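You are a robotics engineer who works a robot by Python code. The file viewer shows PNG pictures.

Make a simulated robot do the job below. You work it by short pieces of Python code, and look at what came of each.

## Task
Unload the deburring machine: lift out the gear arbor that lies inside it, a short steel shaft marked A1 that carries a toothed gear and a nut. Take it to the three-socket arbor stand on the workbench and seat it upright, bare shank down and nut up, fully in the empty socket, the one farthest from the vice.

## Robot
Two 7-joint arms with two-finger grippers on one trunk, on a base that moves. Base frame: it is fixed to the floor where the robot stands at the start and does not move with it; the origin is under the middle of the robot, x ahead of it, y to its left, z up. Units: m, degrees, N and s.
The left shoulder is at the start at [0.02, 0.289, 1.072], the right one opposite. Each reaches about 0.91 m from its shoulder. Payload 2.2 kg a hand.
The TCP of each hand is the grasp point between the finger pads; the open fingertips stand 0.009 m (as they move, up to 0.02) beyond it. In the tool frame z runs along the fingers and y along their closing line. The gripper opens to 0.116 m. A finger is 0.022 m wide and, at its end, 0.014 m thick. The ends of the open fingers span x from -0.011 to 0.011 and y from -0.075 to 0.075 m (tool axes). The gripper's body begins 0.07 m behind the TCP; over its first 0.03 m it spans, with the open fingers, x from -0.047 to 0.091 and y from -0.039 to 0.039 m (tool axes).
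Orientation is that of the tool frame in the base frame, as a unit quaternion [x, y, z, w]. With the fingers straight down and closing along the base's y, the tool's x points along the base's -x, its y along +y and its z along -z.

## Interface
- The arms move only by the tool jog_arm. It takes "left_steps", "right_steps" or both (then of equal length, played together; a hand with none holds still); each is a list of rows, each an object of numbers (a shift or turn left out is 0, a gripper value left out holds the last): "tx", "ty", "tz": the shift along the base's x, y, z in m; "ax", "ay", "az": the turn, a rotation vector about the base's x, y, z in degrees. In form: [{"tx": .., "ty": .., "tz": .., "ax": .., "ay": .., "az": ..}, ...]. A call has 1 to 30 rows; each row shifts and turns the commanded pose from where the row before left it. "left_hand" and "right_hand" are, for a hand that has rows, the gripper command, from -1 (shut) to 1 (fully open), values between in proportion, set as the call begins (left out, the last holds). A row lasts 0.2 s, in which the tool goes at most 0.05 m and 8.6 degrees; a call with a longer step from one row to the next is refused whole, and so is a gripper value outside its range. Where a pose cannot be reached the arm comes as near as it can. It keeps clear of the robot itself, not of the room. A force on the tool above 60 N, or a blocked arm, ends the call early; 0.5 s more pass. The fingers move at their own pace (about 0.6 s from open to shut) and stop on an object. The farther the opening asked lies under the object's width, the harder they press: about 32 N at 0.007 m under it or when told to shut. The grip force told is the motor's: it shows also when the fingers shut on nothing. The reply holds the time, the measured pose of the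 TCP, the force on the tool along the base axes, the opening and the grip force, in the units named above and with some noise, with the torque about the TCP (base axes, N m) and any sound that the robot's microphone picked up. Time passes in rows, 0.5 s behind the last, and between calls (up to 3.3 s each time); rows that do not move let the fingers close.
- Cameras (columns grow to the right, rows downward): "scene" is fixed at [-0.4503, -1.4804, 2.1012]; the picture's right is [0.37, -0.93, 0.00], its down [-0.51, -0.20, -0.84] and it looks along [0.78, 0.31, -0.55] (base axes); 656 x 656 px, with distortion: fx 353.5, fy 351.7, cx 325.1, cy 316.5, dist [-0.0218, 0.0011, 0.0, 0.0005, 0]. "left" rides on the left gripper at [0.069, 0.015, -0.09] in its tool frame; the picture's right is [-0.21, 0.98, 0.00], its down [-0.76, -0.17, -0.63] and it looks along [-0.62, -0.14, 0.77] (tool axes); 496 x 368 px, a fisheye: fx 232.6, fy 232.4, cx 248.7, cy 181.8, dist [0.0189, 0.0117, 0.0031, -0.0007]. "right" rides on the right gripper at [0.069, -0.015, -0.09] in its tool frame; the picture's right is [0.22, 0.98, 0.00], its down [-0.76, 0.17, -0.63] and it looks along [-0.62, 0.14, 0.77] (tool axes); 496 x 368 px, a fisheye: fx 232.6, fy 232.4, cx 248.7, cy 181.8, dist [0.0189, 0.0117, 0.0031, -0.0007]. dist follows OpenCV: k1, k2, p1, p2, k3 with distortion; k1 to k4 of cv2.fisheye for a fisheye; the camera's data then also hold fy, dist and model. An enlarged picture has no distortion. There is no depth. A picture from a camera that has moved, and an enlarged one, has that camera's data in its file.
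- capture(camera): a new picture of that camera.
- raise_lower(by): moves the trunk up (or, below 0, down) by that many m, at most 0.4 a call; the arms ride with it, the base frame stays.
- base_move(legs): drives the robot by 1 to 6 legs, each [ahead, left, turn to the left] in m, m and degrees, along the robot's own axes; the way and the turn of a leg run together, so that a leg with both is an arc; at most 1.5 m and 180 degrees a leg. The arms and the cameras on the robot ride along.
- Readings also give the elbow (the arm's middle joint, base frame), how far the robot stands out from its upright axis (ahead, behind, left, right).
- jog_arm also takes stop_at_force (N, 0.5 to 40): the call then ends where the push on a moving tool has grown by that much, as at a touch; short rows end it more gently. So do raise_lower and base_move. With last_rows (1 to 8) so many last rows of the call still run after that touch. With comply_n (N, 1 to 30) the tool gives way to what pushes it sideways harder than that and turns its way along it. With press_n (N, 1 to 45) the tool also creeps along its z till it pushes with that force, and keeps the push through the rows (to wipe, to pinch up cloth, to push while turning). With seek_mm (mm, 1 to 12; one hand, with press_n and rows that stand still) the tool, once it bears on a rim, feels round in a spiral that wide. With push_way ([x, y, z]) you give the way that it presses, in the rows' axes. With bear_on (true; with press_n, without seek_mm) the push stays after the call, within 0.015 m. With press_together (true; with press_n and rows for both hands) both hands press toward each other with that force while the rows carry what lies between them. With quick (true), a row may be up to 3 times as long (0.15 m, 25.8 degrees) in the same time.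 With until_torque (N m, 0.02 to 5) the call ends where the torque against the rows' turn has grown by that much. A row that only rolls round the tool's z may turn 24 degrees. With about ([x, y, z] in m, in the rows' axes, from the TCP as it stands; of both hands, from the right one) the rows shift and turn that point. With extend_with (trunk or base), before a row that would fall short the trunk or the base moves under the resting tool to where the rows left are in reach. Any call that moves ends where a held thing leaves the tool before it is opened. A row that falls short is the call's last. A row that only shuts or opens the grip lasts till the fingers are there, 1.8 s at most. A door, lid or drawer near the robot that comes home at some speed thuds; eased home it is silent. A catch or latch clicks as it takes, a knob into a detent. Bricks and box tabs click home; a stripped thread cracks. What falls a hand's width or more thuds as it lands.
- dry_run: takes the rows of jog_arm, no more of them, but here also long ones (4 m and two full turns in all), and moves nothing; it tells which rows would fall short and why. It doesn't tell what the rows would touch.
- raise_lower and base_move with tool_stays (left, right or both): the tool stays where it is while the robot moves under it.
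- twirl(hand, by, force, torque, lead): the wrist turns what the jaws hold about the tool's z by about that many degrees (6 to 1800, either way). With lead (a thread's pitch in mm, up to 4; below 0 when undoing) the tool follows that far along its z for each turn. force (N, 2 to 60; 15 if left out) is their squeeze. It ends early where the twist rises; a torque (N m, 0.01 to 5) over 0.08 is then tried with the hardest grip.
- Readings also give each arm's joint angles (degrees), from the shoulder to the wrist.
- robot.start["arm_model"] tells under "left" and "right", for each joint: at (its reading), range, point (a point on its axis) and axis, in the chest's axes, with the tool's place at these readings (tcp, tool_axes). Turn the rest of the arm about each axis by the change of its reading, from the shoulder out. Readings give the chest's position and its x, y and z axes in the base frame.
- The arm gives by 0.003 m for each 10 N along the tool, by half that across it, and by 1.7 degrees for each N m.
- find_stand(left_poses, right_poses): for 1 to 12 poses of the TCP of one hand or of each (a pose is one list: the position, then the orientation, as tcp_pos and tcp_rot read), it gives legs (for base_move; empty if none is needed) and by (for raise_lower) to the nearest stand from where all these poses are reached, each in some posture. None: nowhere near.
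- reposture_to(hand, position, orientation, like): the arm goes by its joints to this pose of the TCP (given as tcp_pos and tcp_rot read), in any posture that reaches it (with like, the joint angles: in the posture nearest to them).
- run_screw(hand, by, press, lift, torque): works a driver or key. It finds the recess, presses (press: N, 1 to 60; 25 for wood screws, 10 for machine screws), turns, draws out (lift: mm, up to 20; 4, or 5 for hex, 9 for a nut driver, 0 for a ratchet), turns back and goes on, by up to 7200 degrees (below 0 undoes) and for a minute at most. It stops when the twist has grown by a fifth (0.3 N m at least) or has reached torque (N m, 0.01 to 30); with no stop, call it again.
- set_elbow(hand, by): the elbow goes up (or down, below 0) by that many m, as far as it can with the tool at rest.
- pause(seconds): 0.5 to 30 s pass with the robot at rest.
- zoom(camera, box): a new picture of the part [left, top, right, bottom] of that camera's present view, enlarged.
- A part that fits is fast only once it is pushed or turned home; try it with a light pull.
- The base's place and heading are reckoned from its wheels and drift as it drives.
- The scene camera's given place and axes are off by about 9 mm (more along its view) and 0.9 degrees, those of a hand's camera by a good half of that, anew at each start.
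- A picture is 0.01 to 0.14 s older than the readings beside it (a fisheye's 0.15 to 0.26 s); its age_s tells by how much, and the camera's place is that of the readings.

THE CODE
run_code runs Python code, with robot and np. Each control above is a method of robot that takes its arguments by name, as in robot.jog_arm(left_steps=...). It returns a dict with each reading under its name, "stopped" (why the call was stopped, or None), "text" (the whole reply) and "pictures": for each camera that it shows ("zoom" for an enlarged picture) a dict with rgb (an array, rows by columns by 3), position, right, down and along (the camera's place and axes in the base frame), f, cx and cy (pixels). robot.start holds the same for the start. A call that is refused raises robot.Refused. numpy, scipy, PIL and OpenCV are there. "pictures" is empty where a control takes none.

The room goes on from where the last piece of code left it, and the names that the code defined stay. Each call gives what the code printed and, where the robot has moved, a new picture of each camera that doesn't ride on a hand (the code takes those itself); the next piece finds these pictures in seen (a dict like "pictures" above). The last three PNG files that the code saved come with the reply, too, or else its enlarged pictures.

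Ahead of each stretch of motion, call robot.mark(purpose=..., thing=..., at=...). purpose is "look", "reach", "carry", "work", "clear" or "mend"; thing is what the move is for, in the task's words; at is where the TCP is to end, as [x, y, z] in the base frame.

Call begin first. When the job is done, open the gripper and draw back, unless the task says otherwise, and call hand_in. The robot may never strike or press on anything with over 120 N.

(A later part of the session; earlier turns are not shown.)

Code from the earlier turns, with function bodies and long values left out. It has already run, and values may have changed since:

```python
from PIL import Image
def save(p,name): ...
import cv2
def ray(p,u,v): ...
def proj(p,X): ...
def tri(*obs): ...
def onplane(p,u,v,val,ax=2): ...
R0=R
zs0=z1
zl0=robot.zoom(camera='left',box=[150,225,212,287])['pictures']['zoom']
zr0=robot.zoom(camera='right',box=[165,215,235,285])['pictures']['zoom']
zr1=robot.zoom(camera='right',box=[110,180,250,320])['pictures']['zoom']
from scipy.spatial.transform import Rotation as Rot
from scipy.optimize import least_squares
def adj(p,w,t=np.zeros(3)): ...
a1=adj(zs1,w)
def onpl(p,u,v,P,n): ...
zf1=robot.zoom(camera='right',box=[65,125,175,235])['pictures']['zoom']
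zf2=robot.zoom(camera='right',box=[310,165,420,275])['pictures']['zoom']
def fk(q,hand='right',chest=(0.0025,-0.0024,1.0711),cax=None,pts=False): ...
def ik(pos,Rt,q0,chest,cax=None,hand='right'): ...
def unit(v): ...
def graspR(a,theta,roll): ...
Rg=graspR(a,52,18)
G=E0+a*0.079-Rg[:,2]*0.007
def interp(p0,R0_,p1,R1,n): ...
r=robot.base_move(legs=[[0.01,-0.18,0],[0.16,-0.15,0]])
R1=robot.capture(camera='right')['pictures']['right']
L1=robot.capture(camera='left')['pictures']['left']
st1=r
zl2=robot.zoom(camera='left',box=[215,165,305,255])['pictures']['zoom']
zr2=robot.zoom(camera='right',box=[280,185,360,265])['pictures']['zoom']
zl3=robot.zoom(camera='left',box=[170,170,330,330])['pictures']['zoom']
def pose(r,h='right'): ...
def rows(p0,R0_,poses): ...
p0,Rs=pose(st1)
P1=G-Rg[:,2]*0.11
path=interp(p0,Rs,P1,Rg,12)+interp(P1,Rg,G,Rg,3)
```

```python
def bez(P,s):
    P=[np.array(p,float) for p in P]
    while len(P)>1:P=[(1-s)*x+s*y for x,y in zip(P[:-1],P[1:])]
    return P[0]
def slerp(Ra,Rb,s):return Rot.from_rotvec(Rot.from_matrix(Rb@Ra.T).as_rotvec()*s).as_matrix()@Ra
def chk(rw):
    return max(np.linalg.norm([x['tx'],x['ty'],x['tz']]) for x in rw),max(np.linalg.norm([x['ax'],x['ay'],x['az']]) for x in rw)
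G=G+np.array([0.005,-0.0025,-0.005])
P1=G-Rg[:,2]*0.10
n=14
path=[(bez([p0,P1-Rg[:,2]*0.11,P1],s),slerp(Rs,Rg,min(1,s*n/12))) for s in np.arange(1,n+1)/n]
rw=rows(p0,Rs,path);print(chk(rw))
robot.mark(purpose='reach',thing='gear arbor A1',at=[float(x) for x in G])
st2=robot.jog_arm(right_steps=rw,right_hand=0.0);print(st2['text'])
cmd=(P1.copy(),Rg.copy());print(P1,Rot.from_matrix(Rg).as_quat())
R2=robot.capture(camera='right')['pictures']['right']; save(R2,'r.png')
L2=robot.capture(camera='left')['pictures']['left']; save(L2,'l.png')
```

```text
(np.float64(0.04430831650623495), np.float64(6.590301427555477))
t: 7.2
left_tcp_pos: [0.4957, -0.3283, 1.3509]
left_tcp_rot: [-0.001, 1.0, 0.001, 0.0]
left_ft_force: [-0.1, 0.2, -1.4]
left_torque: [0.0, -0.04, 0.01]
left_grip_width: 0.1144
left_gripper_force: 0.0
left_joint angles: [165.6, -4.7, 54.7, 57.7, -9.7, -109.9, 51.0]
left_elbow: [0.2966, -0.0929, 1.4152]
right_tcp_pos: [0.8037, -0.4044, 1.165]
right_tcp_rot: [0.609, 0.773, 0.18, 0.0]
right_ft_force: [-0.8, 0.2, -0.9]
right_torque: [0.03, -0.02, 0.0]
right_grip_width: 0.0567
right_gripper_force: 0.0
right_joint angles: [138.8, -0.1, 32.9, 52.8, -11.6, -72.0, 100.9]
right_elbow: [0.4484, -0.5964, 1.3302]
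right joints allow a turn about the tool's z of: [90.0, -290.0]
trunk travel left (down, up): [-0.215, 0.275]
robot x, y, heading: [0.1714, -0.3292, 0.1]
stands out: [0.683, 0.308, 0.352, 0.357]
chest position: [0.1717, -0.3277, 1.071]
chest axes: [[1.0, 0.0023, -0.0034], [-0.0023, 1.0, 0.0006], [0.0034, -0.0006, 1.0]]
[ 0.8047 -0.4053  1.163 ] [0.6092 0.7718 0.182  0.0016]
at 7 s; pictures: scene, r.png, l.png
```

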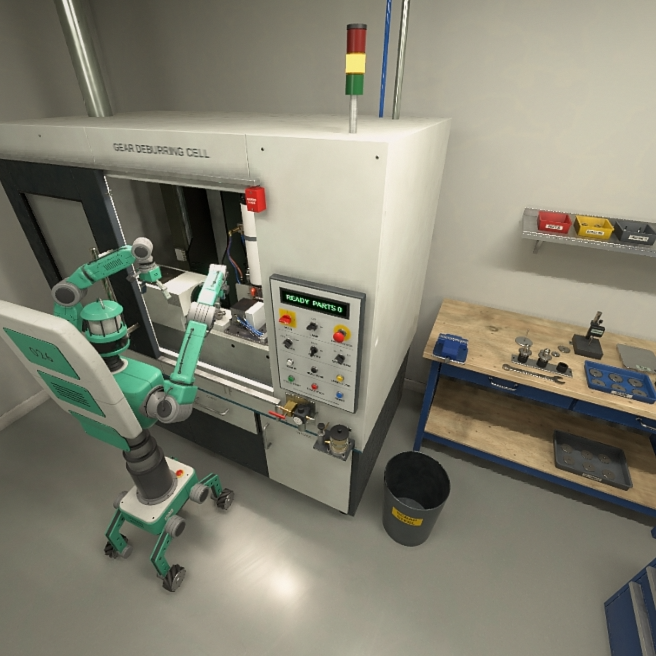

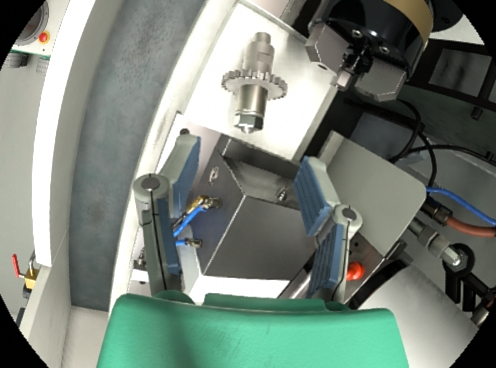

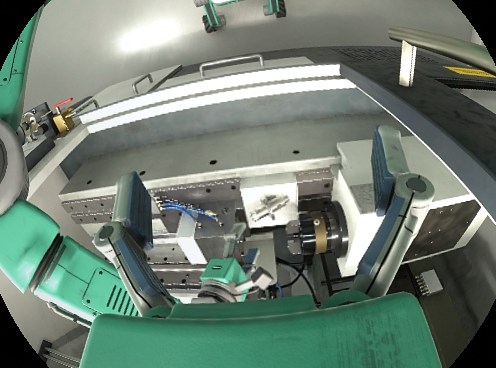

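```python
zr4=robot.zoom(camera='right',box=[195,22,315,142])['pictures']['zoom']; save(zr4,'z1.png')
zr5=robot.zoom(camera='right',box=[125,40,365,280])['pictures']['zoom']; save(zr5,'z2.png')
zl4=robot.zoom(camera='left',box=[205,180,305,280])['pictures']['zoom']; save(zl4,'z3.png')
def big(p,name,k=2,marks=None,lines=None):
    im=cv2.resize(np.asarray(p['rgb']).astype(np.uint8),None,fx=k,fy=k,interpolation=cv2.INTER_CUBIC)
    for X in (marks if marks is not None else []):
        u,v=(proj(p,X)[0]+0.5)*k-0.5;cv2.circle(im,(int(round(u)),int(round(v))),3,(255,0,0),-1)
    for Ls in (lines or []):
        uv=(proj(p,Ls)+0.5)*k-0.5;cv2.polylines(im,[np.round(uv*16).astype(np.int32)],False,(255,0,0),1,cv2.LINE_AA,4)
    Image.fromarray(im).save(name)
big(zr4,'z1.png');big(zr5,'z2.png');big(zl4,'z3.png')
```

```text
at 7 s; pictures: z1.png, z2.png, z3.png
```

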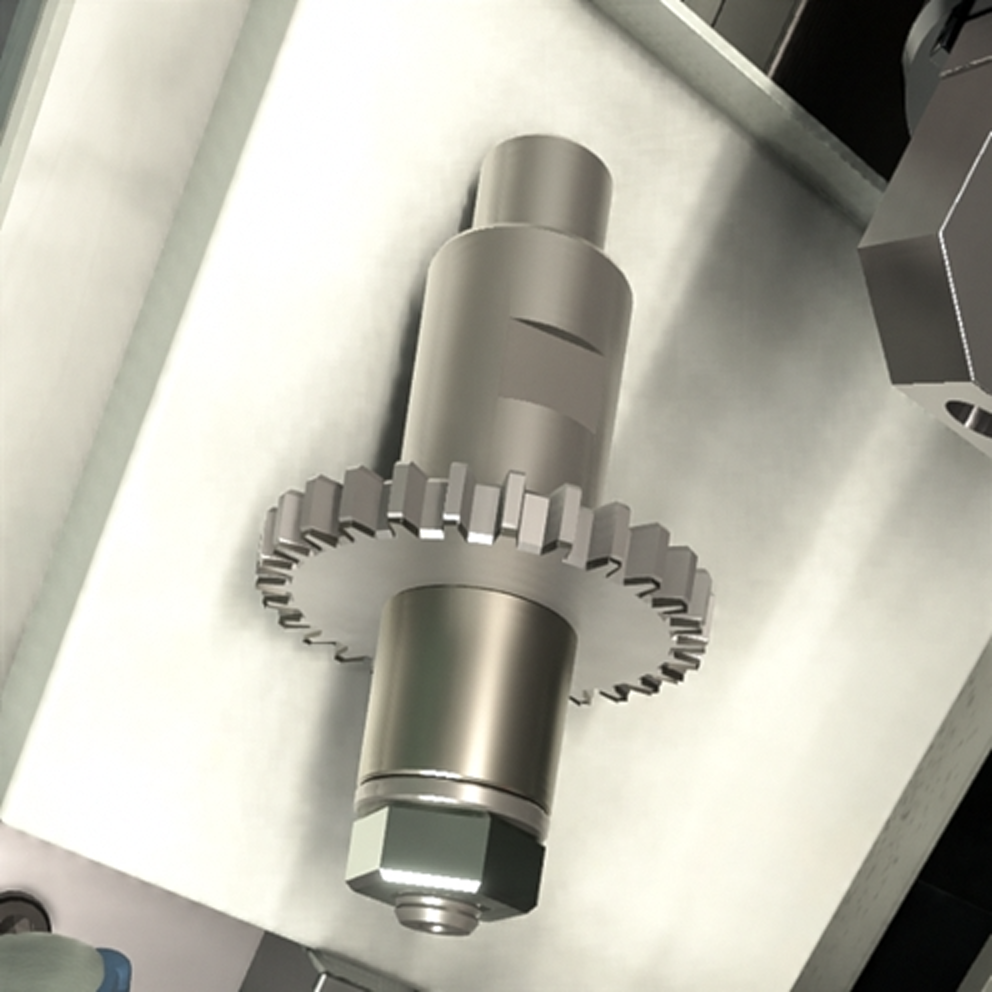

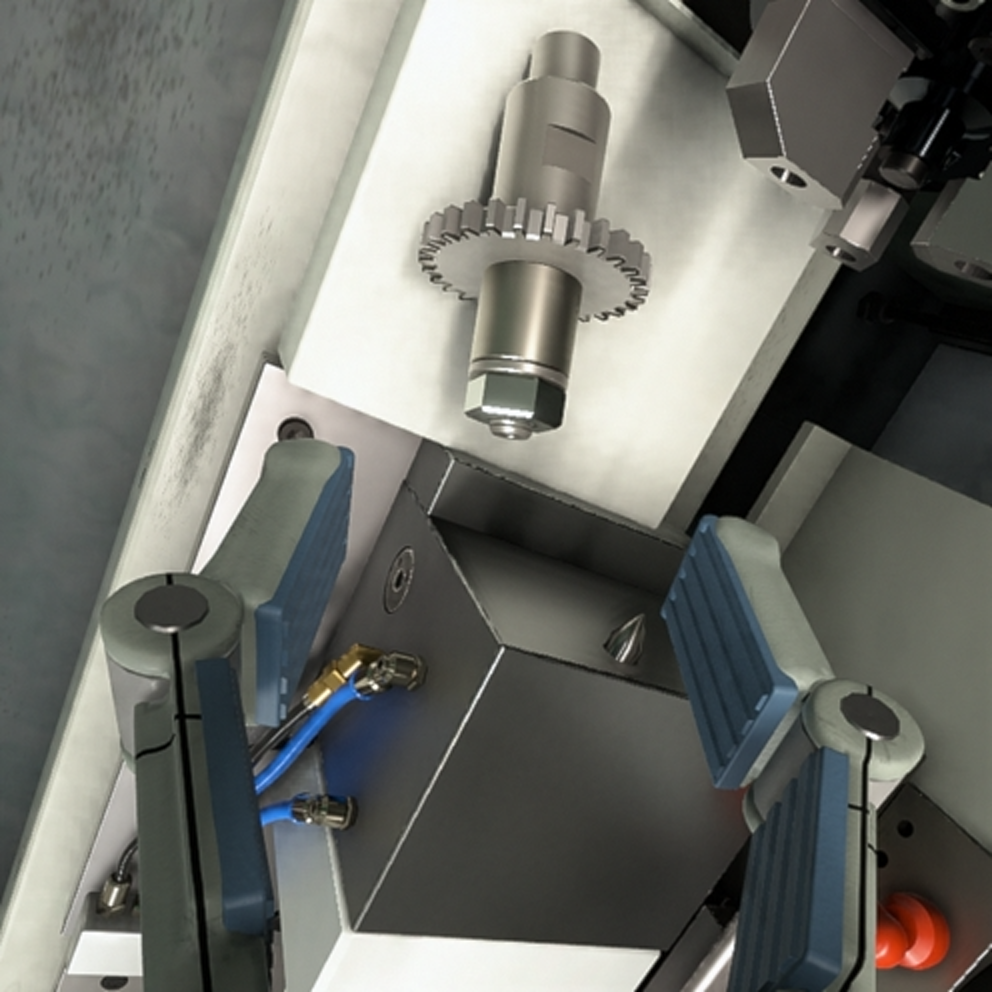

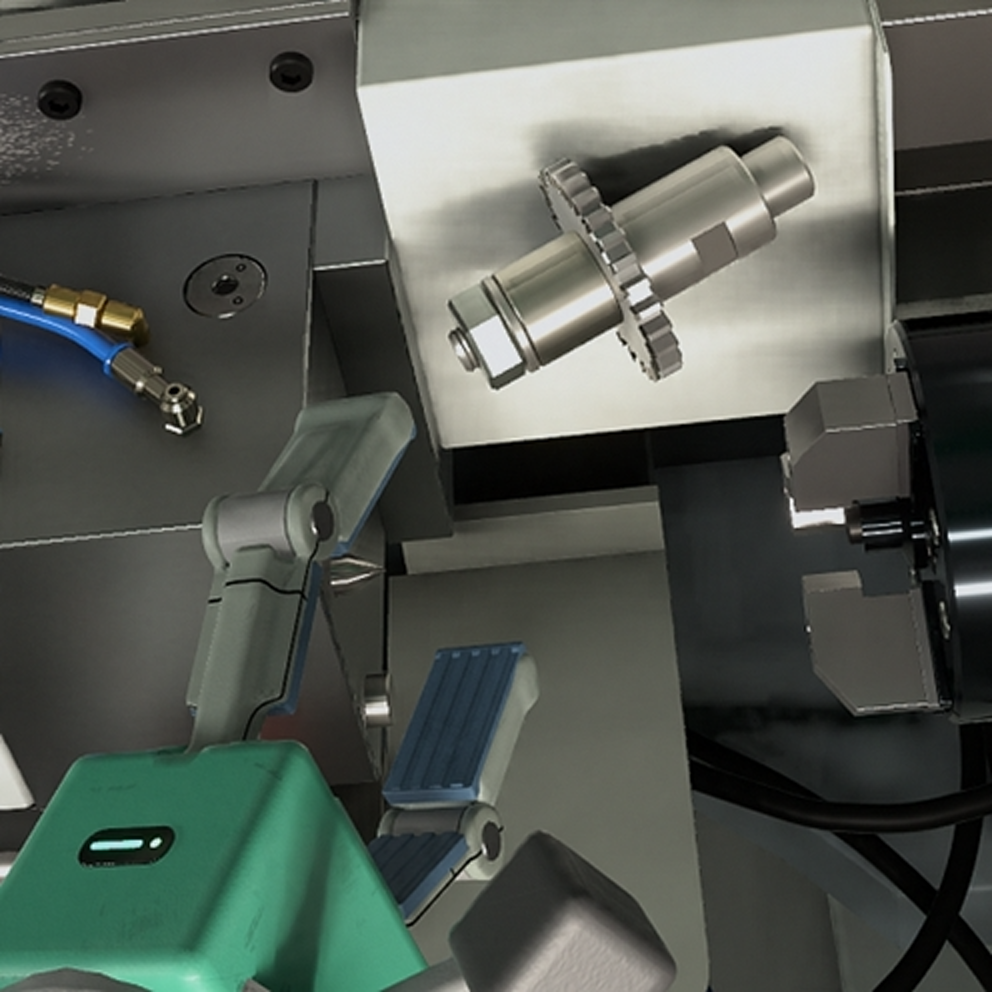

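```python
h2=lambda u,v:((u+.5)/2-.5,(v+.5)/2-.5)
def cadj(p,e):
    # e: camera-frame translation (m) and rotation vector (rad)
    q=dict(p);C=np.array([p['right'],p['down'],p['along']],float).T
    C2=C@Rot.from_rotvec(e[3:]).as_matrix()
    q['right'],q['down'],q['along']=C2.T;q['position']=np.array(p['position'])+C@e[:3];return q
V=dict(zs0=(zs0,'s',0),zl0=(zl0,'l',0),zr0=(zr0,'r',0),zr1=(zr1,'r',0),zl2=(zl2,'l',1),zl3=(zl3,'l',1),zr2=(zr2,'r',1),zl4=(zl4,'l',1),zr4=(zr4,'r',1),zr5=(zr5,'r',1))
OB=dict(
FR=dict(zs0=(369,474),zl0=(81,143),zr0=(101,99),zl2=(139,130),zr2=(219,109),zl4=h2(358,86),zr5=h2(288,381)),
FL=dict(zs0=(118,398),zl0=(357,116),zr0=(419,151),zl2=(434,94),zl4=h2(870,27)),
BR=dict(zl2=(187,338),zl4=h2(441,447),zr5=h2(654,527),zr0=(79,292)),
bolt=dict(zs0=(436,516),zl0=(68,120),zr0=(62,65),zl2=(100,122),zr2=(149,82),zl4=h2(291,73),zr5=h2(295,434)),
plug=dict(zs0=(534,407),zl0=(27,241),zr1=(219,181),zl2=(62,244),zr2=(73,196),zl4=h2(225,286),zr5=h2(398,579)),
tt=dict(zs0=(461,231),zl2=(104,376),zr2=(162,364),zr5=h2(501,647)),
nut=dict(zs0=(393,303),zl2=(197,282),zr2=(230,283),zl4=h2(459,351),zr4=h2(436,925)),
ctr=dict(zl4=h2(384,569),zr5=h2(642,613),zl2=(154,407),zr0=(14,400)),
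scr=dict(zs0=(92,147),zl0=(430,348),zr0=(459,417),zl3=(425,143)),
s1=dict(zl4=h2(388,262),zr5=h2(453,459),zr2=(165,208),zl2=(157,230)),
s2=dict(zl4=h2(314,268),zr5=h2(429,514),zr2=(123,201),zl2=(113,234)))
names=list(OB)
X0=np.array([tri(*[(V[k][0],*uv) for k,uv in OB[n_].items()])[0] for n_ in names])
# nominal right camera in tool frame, from all readings
def camtool(p,r,h='right'):
    t,Rt=pose(r,h);return Rt.T@(np.array(p['position'])-t),Rt.T@np.array([p['right'],p['down'],p['along']]).T
rr=robot.capture(camera='right');print(rr.keys())
for p,r_ in((R0,robot.start),(R1,st1),(R2,st2),(zr5,st2)):print(camtool(p,r_))
for p in (R2,zr4,zr5,L1,zl2,L2,zl4):print(p['position'],p['along'])
```

```text
dict_keys(['stopped', 'text', 'taken', 'pictures'])
(array([ 0.0693, -0.016 , -0.092 ]), array([[ 0.2148, -0.7581, -0.6158],
       [ 0.9766,  0.1656,  0.1368],
       [-0.0017, -0.6309,  0.776 ]]))
(array([ 0.068 , -0.0136, -0.0894]), array([[ 0.2135, -0.757 , -0.6177],
       [ 0.9769,  0.1662,  0.1341],
       [ 0.0011, -0.632 ,  0.775 ]]))
(array([ 0.0693, -0.0132, -0.0919]), array([[ 0.2152, -0.7556, -0.6185],
       [ 0.9765,  0.1668,  0.1361],
       [ 0.0003, -0.6335,  0.7739]]))
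(array([ 0.0693, -0.0132, -0.0919]), array([[ 0.2152, -0.7556, -0.6185],
       [ 0.9765,  0.1668,  0.1361],
       [ 0.0003, -0.6335,  0.7739]]))
[ 0.7532 -0.3673  1.2625] [ 0.4577 -0.3403 -0.8214]
[ 0.7532 -0.3673  1.2625] [ 0.4577 -0.3403 -0.8214]
[ 0.7532 -0.3673  1.2625] [ 0.4577 -0.3403 -0.8214]
[ 0.4272 -0.3139  1.4425] [ 0.6166 -0.1306 -0.7764]
[ 0.4272 -0.3139  1.4425] [ 0.6166 -0.1306 -0.7764]
[ 0.4267 -0.3122  1.4429] [ 0.6175 -0.1335 -0.7752]
[ 0.4267 -0.3122  1.4429] [ 0.6175 -0.1335 -0.7752]
at 7 s; pictures: none, as the robot has not moved
```

```python
Cn=np.array([[0.2148,-0.757,-0.6172],[0.9766,0.1665,0.1357],[0,-0.632,0.775]]);u_,_,vt=np.linalg.svd(Cn);Cn=u_@vt
tn=np.array([0.069,-0.015,-0.09])
def intool(p):
    q=dict(p);q['position']=tn;q['right'],q['down'],q['along']=Cn.T;return q
def toolpose(p):
    C=np.array([p['right'],p['down'],p['along']]).T;Rt=C@Cn.T;return np.array(p['position'])-Rt@tn,Rt
grp=dict(zs0=None,zl0=0,zr0=1,zr1=1,zl2=2,zl3=2,zr2=3,zl4=4,zr4=5,zr5=5)
def unpack(x):
    e=dict(s=x[0:6],l=x[6:12],r=x[12:18]);dr=x[18:21];nz=x[21:57].reshape(6,6);fp=x[57:67];X=x[67:].reshape(-1,3);return e,dr,nz,fp,X
def view(k,e,dr,nz):
    p,c,s=V[k];q=cadj(p,e[c]+(nz[grp[k]] if grp[k] is not None else 0))
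    if s==0:
        Rz=Rot.from_rotvec([0,0,dr[2]]);q=adj(q,np.array([0,0,dr[2]]));q['position']=Rz.apply(q['position'])+[dr[0],dr[1],0]
    return q
def res(x):
    e,dr,nz,fp,X=unpack(x);vs={k:view(k,e,dr,nz) for k in V};o=[]
    for n_,P in zip(names,X):
        for k,uv in OB[n_].items():o+=list((proj(vs[k],P)[0]-uv)/(2.5 if k=='zs0' else 1.5))
    px,py,pz,kx,ky,kz,ky2,kz2,bz,_=fp
    t5=cadj(intool(zr5),e['r'])
    for P,uv,sg in (((px,-py,pz),(351,449),2),((px,py,pz),(702,517),2),((-px,-py,pz),(346,558),2),((-px,py,pz),(661,615),2),((kx,-ky,kz),(171,607),1),((kx,ky,kz),(871,716),1),((-px,-py,bz),(278,725),4),((-px,py,bz),(716,786),4)):
        o+=list((proj(t5,P)[0]-h2(*uv))/sg)
    o+=list((proj(cadj(intool(zf1),e['r']),(kx,-ky2,kz2))[0]-(202,303))/3)+list((proj(cadj(intool(zf2),e['r']),(kx,ky2,kz2))[0]-(298,285))/3)
    tp,tR=toolpose(cadj(zr5,nz[5]))
    for P,uv in (((px,py,pz),(524,645)),((-px,py,pz),(437,650)),((kx,ky,kz),(490,841)),((kx,-ky,kz),(321,519))):
        o+=list((proj(vs['zl4'],tp+tR@np.array(P))[0]-h2(*uv))/1.5)
    o+=[(px-0.0105)/0.001,(py-0.0285)/0.0007,(pz-0.018)/0.002,(ky2-ky-(0.1144-0.0567)/2)/0.0005,fp[9]]
    for c,sp,sr in(('s',.008,.7),('l',.003,.35),('r',.003,.35)):o+=list(e[c][:3]/sp)+list(np.degrees(e[c][3:])/sr)
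    o+=list(dr/[.005,.005,.005])+list((nz/([.0006]*3+[.0015]*3)).ravel())
    return np.array(o)
x0=np.r_[np.zeros(57),[.011,.0285,.018,.013,.04,-.025,.07,-.035,-.02,0],X0.ravel()]
sol=least_squares(res,x0,x_scale=0.001,loss='soft_l1')
e,dr,nz,fp,X=unpack(sol.x)
print('rms',np.sqrt(np.mean(sol.fun**2)),np.abs(sol.fun).max())
cov=np.linalg.inv(sol.jac.T@sol.jac);sd=np.sqrt(np.diag(cov))
for i,c in enumerate('slr'):print(c,e[c][:3]*1000,np.degrees(e[c][3:]),'sd',sd[6*i:6*i+3]*1000,np.degrees(sd[6*i+3:6*i+6]))
print(dr,fp)
for n_,P in zip(names,X):print(n_,P)
VS={k:view(k,e,dr,nz) for k in V};EC={k:v.copy() for k,v in e.items()}
print(toolpose(cadj(zr5,nz[5])),toolpose(zr5)[0],P1)
```

```text
rms 1.6879283659517161 23.122060388583996
s [ 2.6299  0.8572 -3.7963] [-0.2762  0.0909  0.0796] sd [7.784  7.5023 8.1598] [0.2539 0.2379 0.3089]
l [-1.8213  0.8388  2.5214] [-0.1306 -0.1051  0.0543] sd [1.955  2.1258 2.6952] [0.2204 0.1886 0.185 ]
r [-0.6456 -3.0187 -4.5461] [-0.3149 -0.286   0.2834] sd [0.3968 1.2356 2.1698] [0.1564 0.1497 0.1371]
[-0.0011  0.0005  0.0019] [ 0.0109  0.0295  0.0178  0.0111  0.0433 -0.0249  0.0606 -0.0358 -0.0218
  0.    ]
FR [ 0.7812 -0.4123  1.0235]
FL [ 0.7897 -0.2803  1.0229]
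BR [ 0.9233 -0.4209  1.0272]
bolt [ 0.7919 -0.434   1.0004]
plug [ 0.831  -0.4615  1.0376]
tt [ 0.8331 -0.4379  1.1166]
nut [ 0.8338 -0.3972  1.0716]
ctr [ 0.8765 -0.4263  1.1038]
scr [ 0.8405 -0.2493  1.1106]
s1 [ 0.8353 -0.4168  1.0335]
s2 [ 0.8337 -0.4373  1.0338]
(array([ 0.8046, -0.4042,  1.1674]), array([[-0.2586,  0.9407,  0.2194],
       [ 0.9411,  0.1942,  0.2764],
       [ 0.2173,  0.278 , -0.9357]])) [ 0.8049 -0.4045  1.1675] [ 0.8047 -0.4053  1.163 ]
at 7 s; pictures: none, as the robot has not moved
```

```python
r0=res(sol.x);bad=int(np.argmax(np.abs(r0)));print(bad,len(r0))
def res2(x):
    o=res(x);o[bad]=0;o[-36:]*=np.tile([.6,.6,.6,1,1,1],6);return o
sol=least_squares(res2,sol.x,x_scale=0.001,loss='soft_l1')
e,dr,nz,fp,X=unpack(sol.x)
print('rms',np.sqrt(np.mean(sol.fun**2)),np.abs(sol.fun).max())
cov=np.linalg.inv(sol.jac.T@sol.jac);sd=np.sqrt(np.diag(cov))
for i,c in enumerate('slr'):print(c,e[c][:3]*1000,np.degrees(e[c][3:]),'sd',sd[6*i:6*i+3]*1000,np.degrees(sd[6*i+3:6*i+6]))
print(dr,fp)
for n_,P in zip(names,X):print(n_,P)
VS={k:view(k,e,dr,nz) for k in V};EC={k:v.copy() for k,v in e.items()}
TP,TR=toolpose(cadj(zr5,nz[5]));print(TP)
# silhouette points: (view, px, radius index)
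sil=[('zr4',h2(379,625),0),('zr4',h2(363,765),0),('zr4',h2(575,650),0),('zr4',h2(553,800),0),
('zr4',h2(426,280),1),('zr4',h2(403,450),1),('zr4',h2(632,310),1),('zr4',h2(604,490),1),
('zr4',h2(479,180),2),('zr4',h2(473,222),2),('zr4',h2(612,195),2),('zr4',h2(605,245),2),
('zl4',h2(500,272),0),('zl4',h2(565,232),0),('zl4',h2(548,364),0),('zl4',h2(617,324),0),
('zl4',h2(620,203),1),('zl4',h2(715,147),1),('zl4',h2(670,301),1),('zl4',h2(768,243),1),
('zl4',h2(746,155),2),('zl4',h2(775,138),2),('zl4',h2(780,214),2),('zl4',h2(808,198),2),
('zr2',(262,240),0),('zr2',(295,229),0),('zr2',(290,300),0),('zr2',(318,290),0),
('zs0',(308,292),0),('zs0',(340,284),0),('zs0',(325,353),0),('zs0',(355,346),0)]
sil=[(ray(VS[k],*uv),i) for k,uv,i in sil]
NT=X[names.index('nut')]
def f(x):
    P=x[:3];d=unit([x[3],-1,x[4]]);o=[]
    for (ro,rd),i in sil:o.append((abs(np.dot(ro-P,unit(np.cross(rd,d))))-x[5+i])*1000)
    return np.r_[o,(P-NT)*1000]
s_=least_squares(f,np.r_[NT,.07,.44,.0125,.014,.009],x_scale=.001);print(s_.x,s_.fun.round(2))
NT=s_.x[:3];a=unit([s_.x[3],-1,s_.x[4]]);rad=s_.x[5:];print(a,np.degrees(np.arcsin(a[2])))
def oncyl(p,uv,P,a,r):
    o,d=ray(p,*uv);dp=d-a*(d@a);op=(o-P)-a*((o-P)@a)
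    A_=dp@dp;B_=2*dp@op;C_=op@op-r*r;t=(-B_-np.sqrt(max(0,B_*B_-4*A_*C_)))/2/A_;return ((o+t*d)-P)@a
for uv in ((256,570),(713,625)):
    ro,rd=ray(VS['zr4'],*h2(*uv));print('gear r',abs(np.dot(ro-NT,unit(np.cross(rd,a)))))
for nm,uv,r_ in (('nut top',(430,890),.011),('nut bottom',(440,810),.0115),('sleeve top',(455,772),rad[0]),('gear top',(484,586),rad[0]),('tooth top',(452,516),.03),('tooth bottom',(459,462),.03),('body end',(538,226),rad[1]),('pilot end',(551,135),rad[2]-.0005)):
    print(nm,oncyl(VS['zr4'],h2(*uv),NT,a,r_))
for nm,uv,r_ in (('body end',(757,187),rad[1]),('pilot end',(806,162),rad[2]-.0005)):print(nm,oncyl(VS['zl4'],h2(*uv),NT,a,r_))
```

```text
141 200
rms 0.4009318531941277 2.0967553375503556
s [ 1.9465  0.7315 -2.8722] [-0.2873  0.078   0.0674] sd [7.5961 7.4937 7.83  ] [0.2545 0.2327 0.308 ]
l [-1.5005  0.9683  3.2012] [-0.0851 -0.1096  0.0383] sd [2.1051 2.1997 2.8697] [0.2214 0.1947 0.1849]
r [-0.7357 -2.8572 -3.8949] [-0.2638 -0.2233  0.2592] sd [0.4464 1.2575 2.1968] [0.1777 0.1797 0.1353]
[-0.0006  0.0002  0.0016] [ 0.0109  0.0293  0.0176  0.0111  0.0431 -0.0249  0.0599 -0.0359 -0.0217
  0.    ]
FR [ 0.7811 -0.412   1.0232]
FL [ 0.7896 -0.2801  1.0226]
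BR [ 0.9232 -0.4206  1.0267]
bolt [ 0.7918 -0.4337  1.0001]
plug [ 0.8309 -0.4612  1.0372]
tt [ 0.833  -0.4376  1.1162]
nut [ 0.8336 -0.3969  1.0713]
ctr [ 0.8763 -0.4259  1.1033]
scr [ 0.8404 -0.2492  1.1102]
s1 [ 0.8352 -0.4165  1.0332]
s2 [ 0.8336 -0.4369  1.0335]
[ 0.8041 -0.4039  1.1672]
[ 0.8338 -0.3969  1.0713  0.1127  0.4062  0.0133  0.014   0.0089] [ 0.49 -0.06 -0.11 -0.02  0.08 -0.1  -0.1  -0.2   0.1   0.09  0.05  0.12
 -0.6   0.38  0.44  0.06 -0.63  0.26  0.75 -0.05 -0.31 -0.07  0.06 -0.05
 -0.32  0.11  0.23 -0.1  -0.61 -0.47  0.31  0.29  0.21  0.02 -0.  ]
[ 0.1038 -0.9215  0.3743] 21.983387671729954
gear r 0.03105953294989227
gear r 0.03115303811929891
nut top -0.002637367371827256
nut bottom -0.012941745175843077
sleeve top -0.017569190484114143
gear top -0.041281846015590845
tooth top -0.04252725529769729
tooth bottom -0.0487318414749094
body end -0.0857394937590032
pilot end -0.10054463661510603
body end -0.08608312373172743
pilot end -0.10156908441843758
at 7 s; pictures: none, as the robot has not moved
```

```python
Rg=graspR(a,52,18)
G=NT-a*0.0229-Rg[:,2]*0.0075;print(G,Rg)
for nm,pt in dict(b1=(-.047,.039,-.07),b2=(-.047,0,-.07),b3=(-.047,-.039,-.07),t4=(-.011,-.045,.018),kn=(.012,.053,-.025),kn2=(-.012,.053,-.025)).items():print(nm,G+Rg@np.array(pt))
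def circ(P,a,r,n=48):
    u=unit(np.cross(a,[1,0.1,0]));v=np.cross(a,u);t=np.linspace(0,2*np.pi,n)
    return P+r*(np.outer(np.cos(t),u)+np.outer(np.sin(t),v))
PROF=[(0,.004),(.0175,.013),(.0415,.013),(.0418,.031),(.048,.031),(.086,.014),(.101,.009)]
def arb(NT,a):return [circ(NT-a*s,a,r) for s,r in PROF]
P2=G-Rg[:,2]*0.025
rw=rows(TP,TR,interp(TP,TR,P2,Rg,5));print(chk(rw))
robot.mark(purpose='reach',thing='gear arbor A1',at=[float(x) for x in G])
st3=robot.jog_arm(right_steps=rw);print(st3['text'],P2)
zr6=robot.zoom(camera='right',box=[125,20,385,280])['pictures']['zoom']
zl6=robot.zoom(camera='left',box=[205,180,305,280])['pictures']['zoom']
print(toolpose(zr6))
big(cadj(zr6,EC['r']),'z1.png',lines=arb(NT,a));big(cadj(zl6,EC['l']),'z2.png',lines=arb(NT,a))
```

```text
[ 0.8298 -0.3781  1.0696] [[-0.2954  0.9321  0.2095]
 [ 0.9226  0.2215  0.3158]
 [ 0.248   0.2865 -0.9254]]
b1 [ 0.8654 -0.435   1.1339]
b2 [ 0.8291 -0.4436  1.1228]
b3 [ 0.7927 -0.4522  1.1116]
t4 [ 0.7949 -0.3926  1.0374]
kn [ 0.8705 -0.3632  1.1109]
kn2 [ 0.8776 -0.3854  1.105 ]
(np.float64(0.015846460293139), np.float64(0.5888066261871339))
t: 8.6
left_tcp_pos: [0.4962, -0.3282, 1.3507]
left_tcp_rot: [-0.001, 1.0, 0.001, 0.0]
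left_ft_force: [0.5, 0.1, 0.9]
left_torque: [-0.02, -0.03, 0.01]
left_grip_width: 0.1144
left_gripper_force: 0.1
left_joint angles: [165.6, -4.8, 54.7, 57.5, -9.7, -110.0, 51.0]
left_elbow: [0.2966, -0.0929, 1.4152]
right_tcp_pos: [0.8262, -0.3847, 1.0868]
right_tcp_rot: [0.595, 0.781, 0.192, -0.013]
right_ft_force: [0.2, 0.2, 0.1]
right_torque: [0.01, 0.01, -0.02]
right_grip_width: 0.0567
right_gripper_force: 0.0
right_joint angles: [132.5, -0.1, 34.0, 55.9, -13.0, -63.2, 99.1]
right_elbow: [0.4727, -0.5978, 1.2982]
right joints allow a turn about the tool's z of: [90.0, -290.0]
trunk travel left (down, up): [-0.215, 0.275]
robot x, y, heading: [0.1714, -0.3292, 0.1]
stands out: [0.704, 0.308, 0.352, 0.357]
chest position: [0.1722, -0.3276, 1.0705]
chest axes: [[1.0, 0.0022, -0.004], [-0.0022, 1.0, 0.0005], [0.004, -0.0005, 1.0]] [ 0.8246 -0.386   1.0928]
(array([ 0.8251, -0.3843,  1.0884]), array([[-0.2954,  0.9329,  0.2062],
       [ 0.9226,  0.2225,  0.315 ],
       [ 0.248 ,  0.2832, -0.9264]]))
at 9 s; pictures: scene, z1.png, z2.png
```

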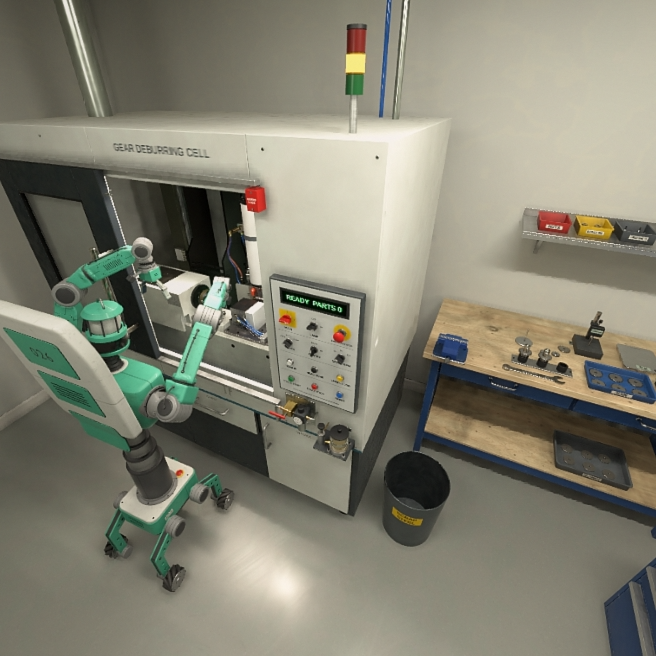

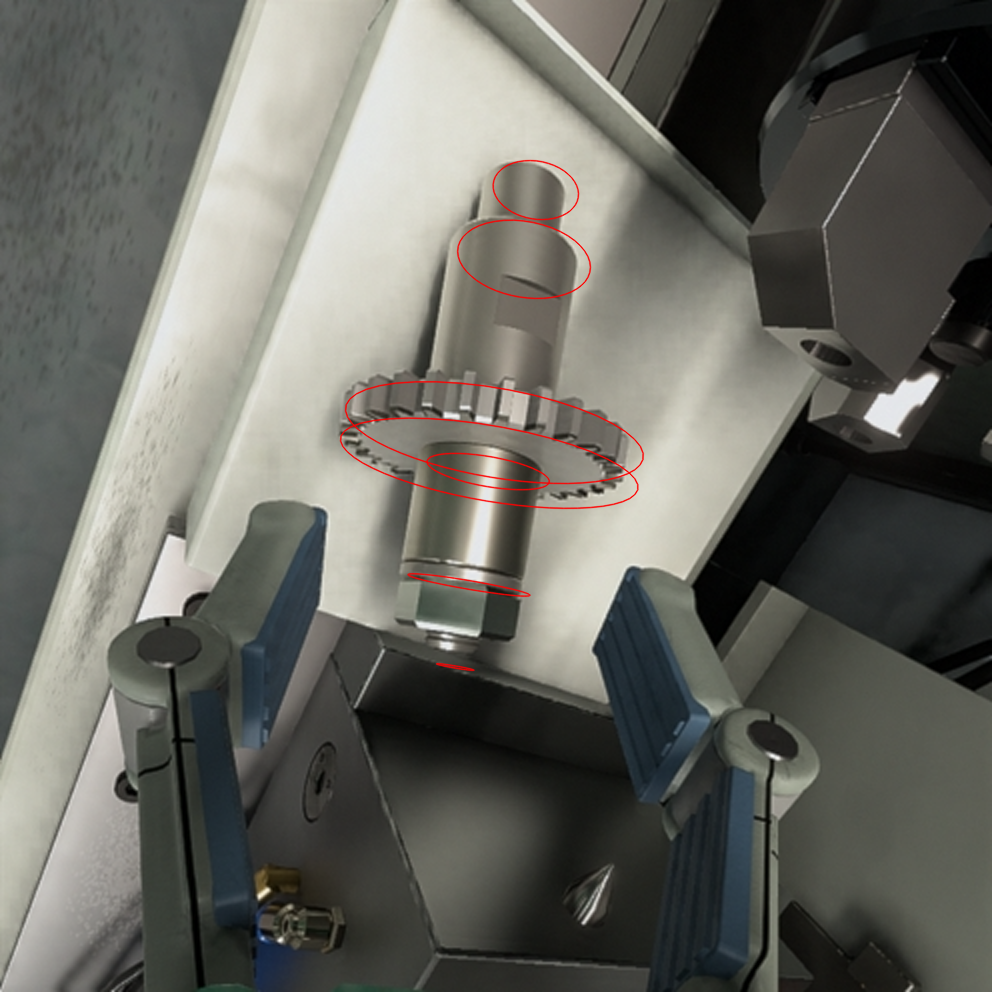

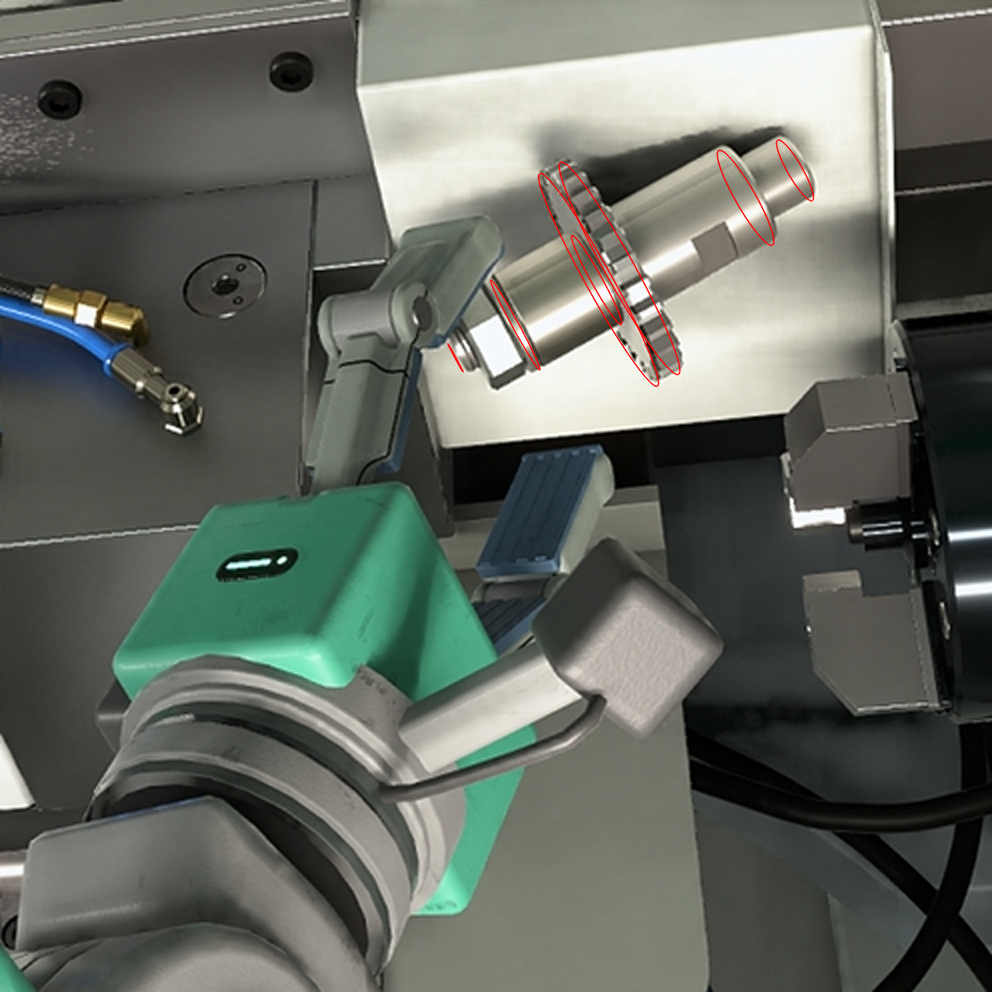

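```python
XP=dict(zip(names,X))
def camat(p,t,Rt,err):
    q=dict(p);q['position']=t+Rt@tn;q['right'],q['down'],q['along']=(Rt@Cn).T;return cadj(q,err)
t0,R0t=toolpose(zr6)
px,py,pz,kx,ky,kz=fp[:6]
def f(x):
    t=t0+x[:3];Rt=Rot.from_rotvec(x[3:]).as_matrix()@R0t;c=camat(zr6,t,Rt,EC['r']);o=[]
    for n_,uv in dict(FR=(192,568),plug=(320,781),tt=(438,957),s1=(384,648),s2=(357,709),ctr=(611,863),nut=(449,652)).items():o+=list((proj(c,XP[n_])[0]-h2(*uv))/1.5)
    for P,uv in (((px,py,pz),(601,446)),((-px,py,pz),(524,453)),((kx,-ky,kz),(423,314))):o+=list(proj(VS['zl4'],t+Rt@np.array(P))[0]-h2(*uv))
    return np.r_[o,x[3:]/0.002]
s_=least_squares(f,np.zeros(6),x_scale=.001);print(s_.x,s_.fun.round(1))
TP=t0+s_.x[:3];TR=Rot.from_rotvec(s_.x[3:]).as_matrix()@R0t
print(TP,'to go',G-TP,TR.T@(G-TP))
big(camat(zr6,TP,TR,EC['r']),'z1.png',lines=arb(NT,a))
zs6=robot.zoom(camera='scene',box=[190,275,255,340])['pictures']['zoom'];save(zs6,'z2.png')
```

```text
[-0.0015 -0.0013  0.0085  0.0033  0.0013 -0.0026] [-1.2 -2.1 -0.5 -0.5 -1.2 -4.2  0.4 -0.8 -1.  -1.1 -1.6  0.6  0.4 -2.4
  1.  -3.1  2.4 -1.8  0.7 -2.6  1.7  0.7 -1.3]
[ 0.8236 -0.3856  1.0969] to go [ 0.0062  0.0075 -0.0272] [-0.0018 -0.0003  0.0289]
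at 9 s; pictures: z1.png, z2.png
```

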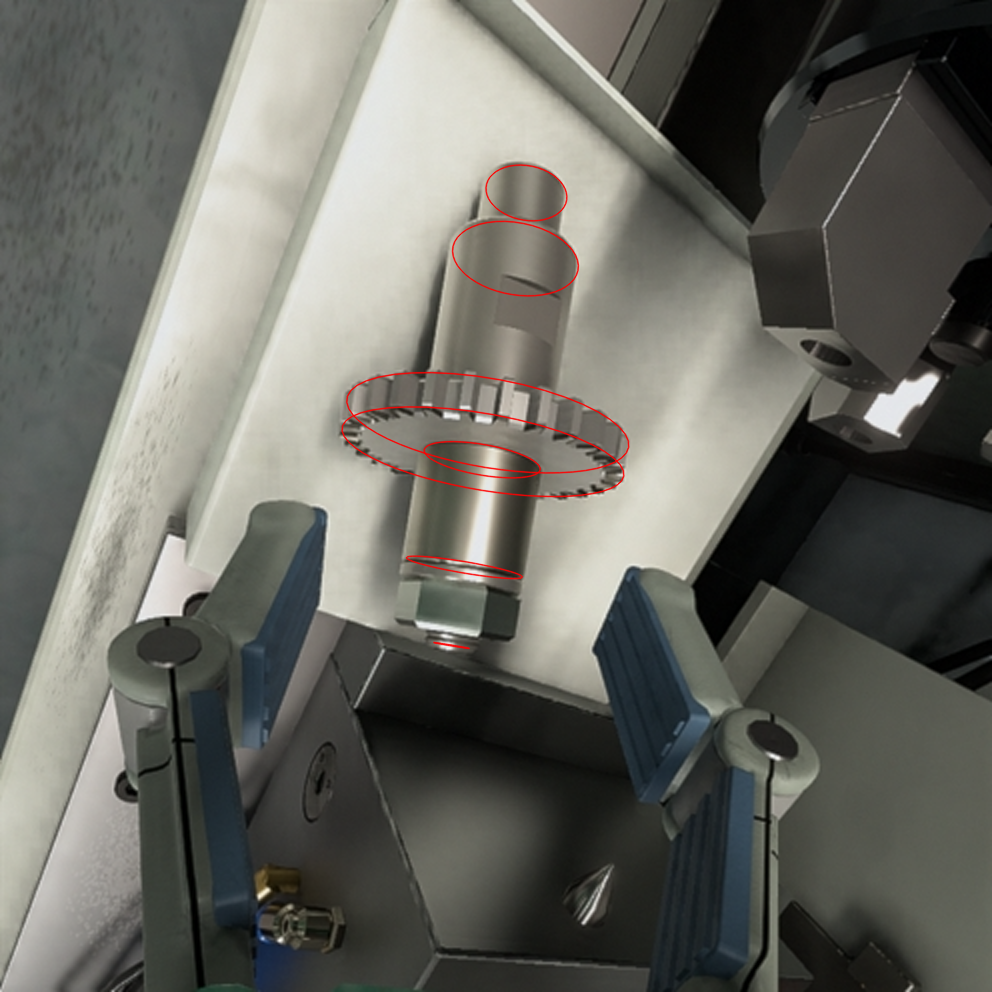

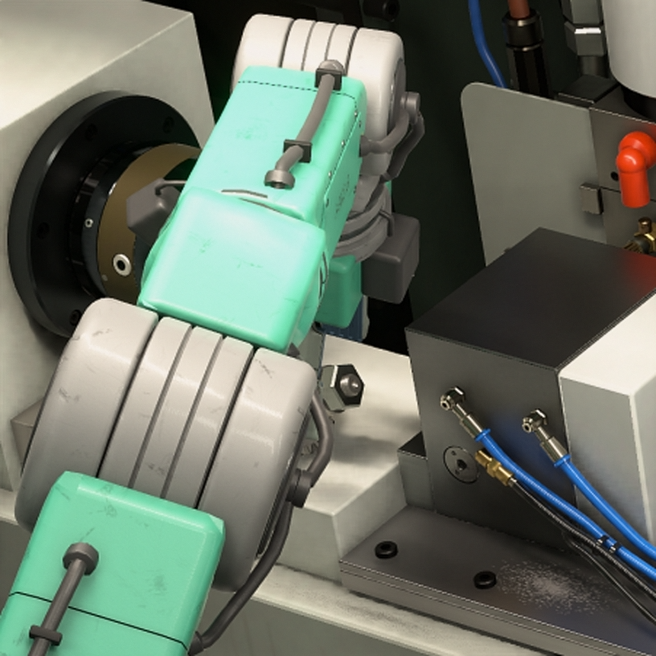

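```python
rz=robot.zoom(camera='right',box=[125,20,385,280]);zr7=rz['pictures']['zoom'];print(rz['text'],rz['taken'])
zl7=robot.zoom(camera='left',box=[205,180,305,280])['pictures']['zoom']
print(toolpose(zr7)[0],toolpose(zr6)[0])
g=lambda p:cv2.cvtColor(np.asarray(p['rgb']).astype(np.uint8),cv2.COLOR_RGB2GRAY).astype(np.float32)
print(cv2.phaseCorrelate(g(zr6)[60:340,165:320],g(zr7)[60:340,165:320]),np.abs(g(zr6)-g(zr7)).mean(),np.abs(g(zl6)-g(zl7)).mean())
for nm,sl in (('right',np.r_[0:14,20:23]),('left',np.r_[14:23])):
    s2=least_squares(lambda x:np.r_[f(x)[sl],x[:2]/0.002],np.zeros(6),x_scale=.001);print(nm,s2.x,s2.fun.round(1))
for p in (zr4,zr5,zr6,zr7):print(p['f'],p['cx'],p['cy'],p['rgb'].shape)
big(zr7,'z1.png')
```

```text
Traceback (most recent call last):
  File "code20", line 2, in <module>
    rz=robot.zoom(camera='right',box=[125,20,385,280]);zr7=rz['pictures']['zoom'];print(rz['text'],rz['taken'])
                                                                                                   ~~^^^^^^^^^
KeyError: 'taken'
at 9 s; pictures: 043_zoom.png
```

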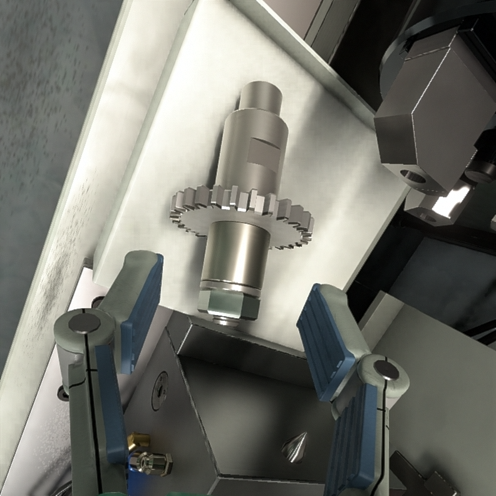

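```python
zl7=robot.zoom(camera='left',box=[205,180,305,280])['pictures']['zoom']
print(toolpose(zr7)[0],toolpose(zr6)[0],zr7['age_s'],zl7['age_s'])
g=lambda p:cv2.cvtColor(np.asarray(p['rgb']).astype(np.uint8),cv2.COLOR_RGB2GRAY).astype(np.float32)
print(cv2.phaseCorrelate(g(zr6)[60:340,165:320].copy(),g(zr7)[60:340,165:320].copy()),np.abs(g(zr6)-g(zr7)).mean(),np.abs(g(zl6)-g(zl7)).mean())
for nm,sl in (('right',np.r_[0:14,20:23]),('left',np.r_[14:23])):
    s2=least_squares(lambda x:np.r_[f(x)[sl],x[:2]/0.002],np.zeros(6),x_scale=.001);print(nm,s2.x,s2.fun.round(1))
for p in (zr4,zr5,zr6,zr7):print(p['f'],p['cx'],p['cy'],p['rgb'].shape)
for s in (st2,st3):print(fk(np.array(s['right_joint angles']),chest=np.array(s['chest position']),cax=s['chest axes'])[0],s['right_tcp_pos'])
```

```text
[ 0.8251 -0.3843  1.0884] [ 0.8251 -0.3843  1.0884] 0.161 0.221
((0.0008955883504881967, 0.004915253467174807), 0.9911380598321557) 12.737139 2.9915411
right [-0.0022 -0.0006  0.0074  0.0002 -0.0004 -0.001 ] [-0.7 -0.9 -0.1  0.7 -0.3 -1.7  0.9  0.4 -0.5  0.1 -0.9  2.5  1.2 -0.6
  0.1 -0.2 -0.5 -1.1 -0.3]
left [-0.0001 -0.0022  0.0088 -0.0001 -0.     -0.0007] [-0.2 -0.9  1.3  0.7 -0.7  0.2 -0.  -0.  -0.3 -0.1 -1.1]
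750.8 222.0 625.5 (496, 496, 3)
383.5 257.1 300.5 (496, 496, 3)
331.5 232.7 320.1 (496, 496, 3)
331.5 232.7 320.1 (496, 496, 3)
[ 0.8024 -0.4015  1.1681] [0.8037, -0.4044, 1.165]
[ 0.8236 -0.3829  1.0906] [0.8262, -0.3847, 1.0868]
at 9 s; pictures: 044_zoom.png
```

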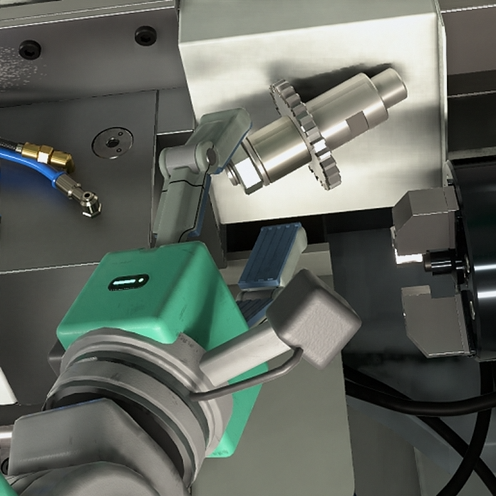

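```python
st4=robot.pause(seconds=0.5);print(st4['t'],st4['right_tcp_pos'],st4['right_tcp_rot'],st4['right_ft_force'])
zr7=robot.zoom(camera='right',box=[125,20,385,280])['pictures']['zoom']
zl7=robot.zoom(camera='left',box=[205,180,305,280])['pictures']['zoom']
print(toolpose(zr7)[0],zl7['position'])
print(cv2.phaseCorrelate(g(zr6)[60:340,165:320].copy(),g(zr7)[60:340,165:320].copy()))
big(cadj(zr7,EC['r']),'z1.png',lines=arb(NT,a));big(zl7,'z2.png')
```

```text
9.1 [0.8245, -0.3844, 1.0886] [0.594, 0.781, 0.192, -0.013] [1.1, -0.2, -0.5]
[ 0.8247 -0.3845  1.0889] [ 0.4271 -0.3117  1.4416]
((1.3158688671058059, 2.767122170150799), 0.6952540508574909)
at 9 s; pictures: scene, z1.png, z2.png
```

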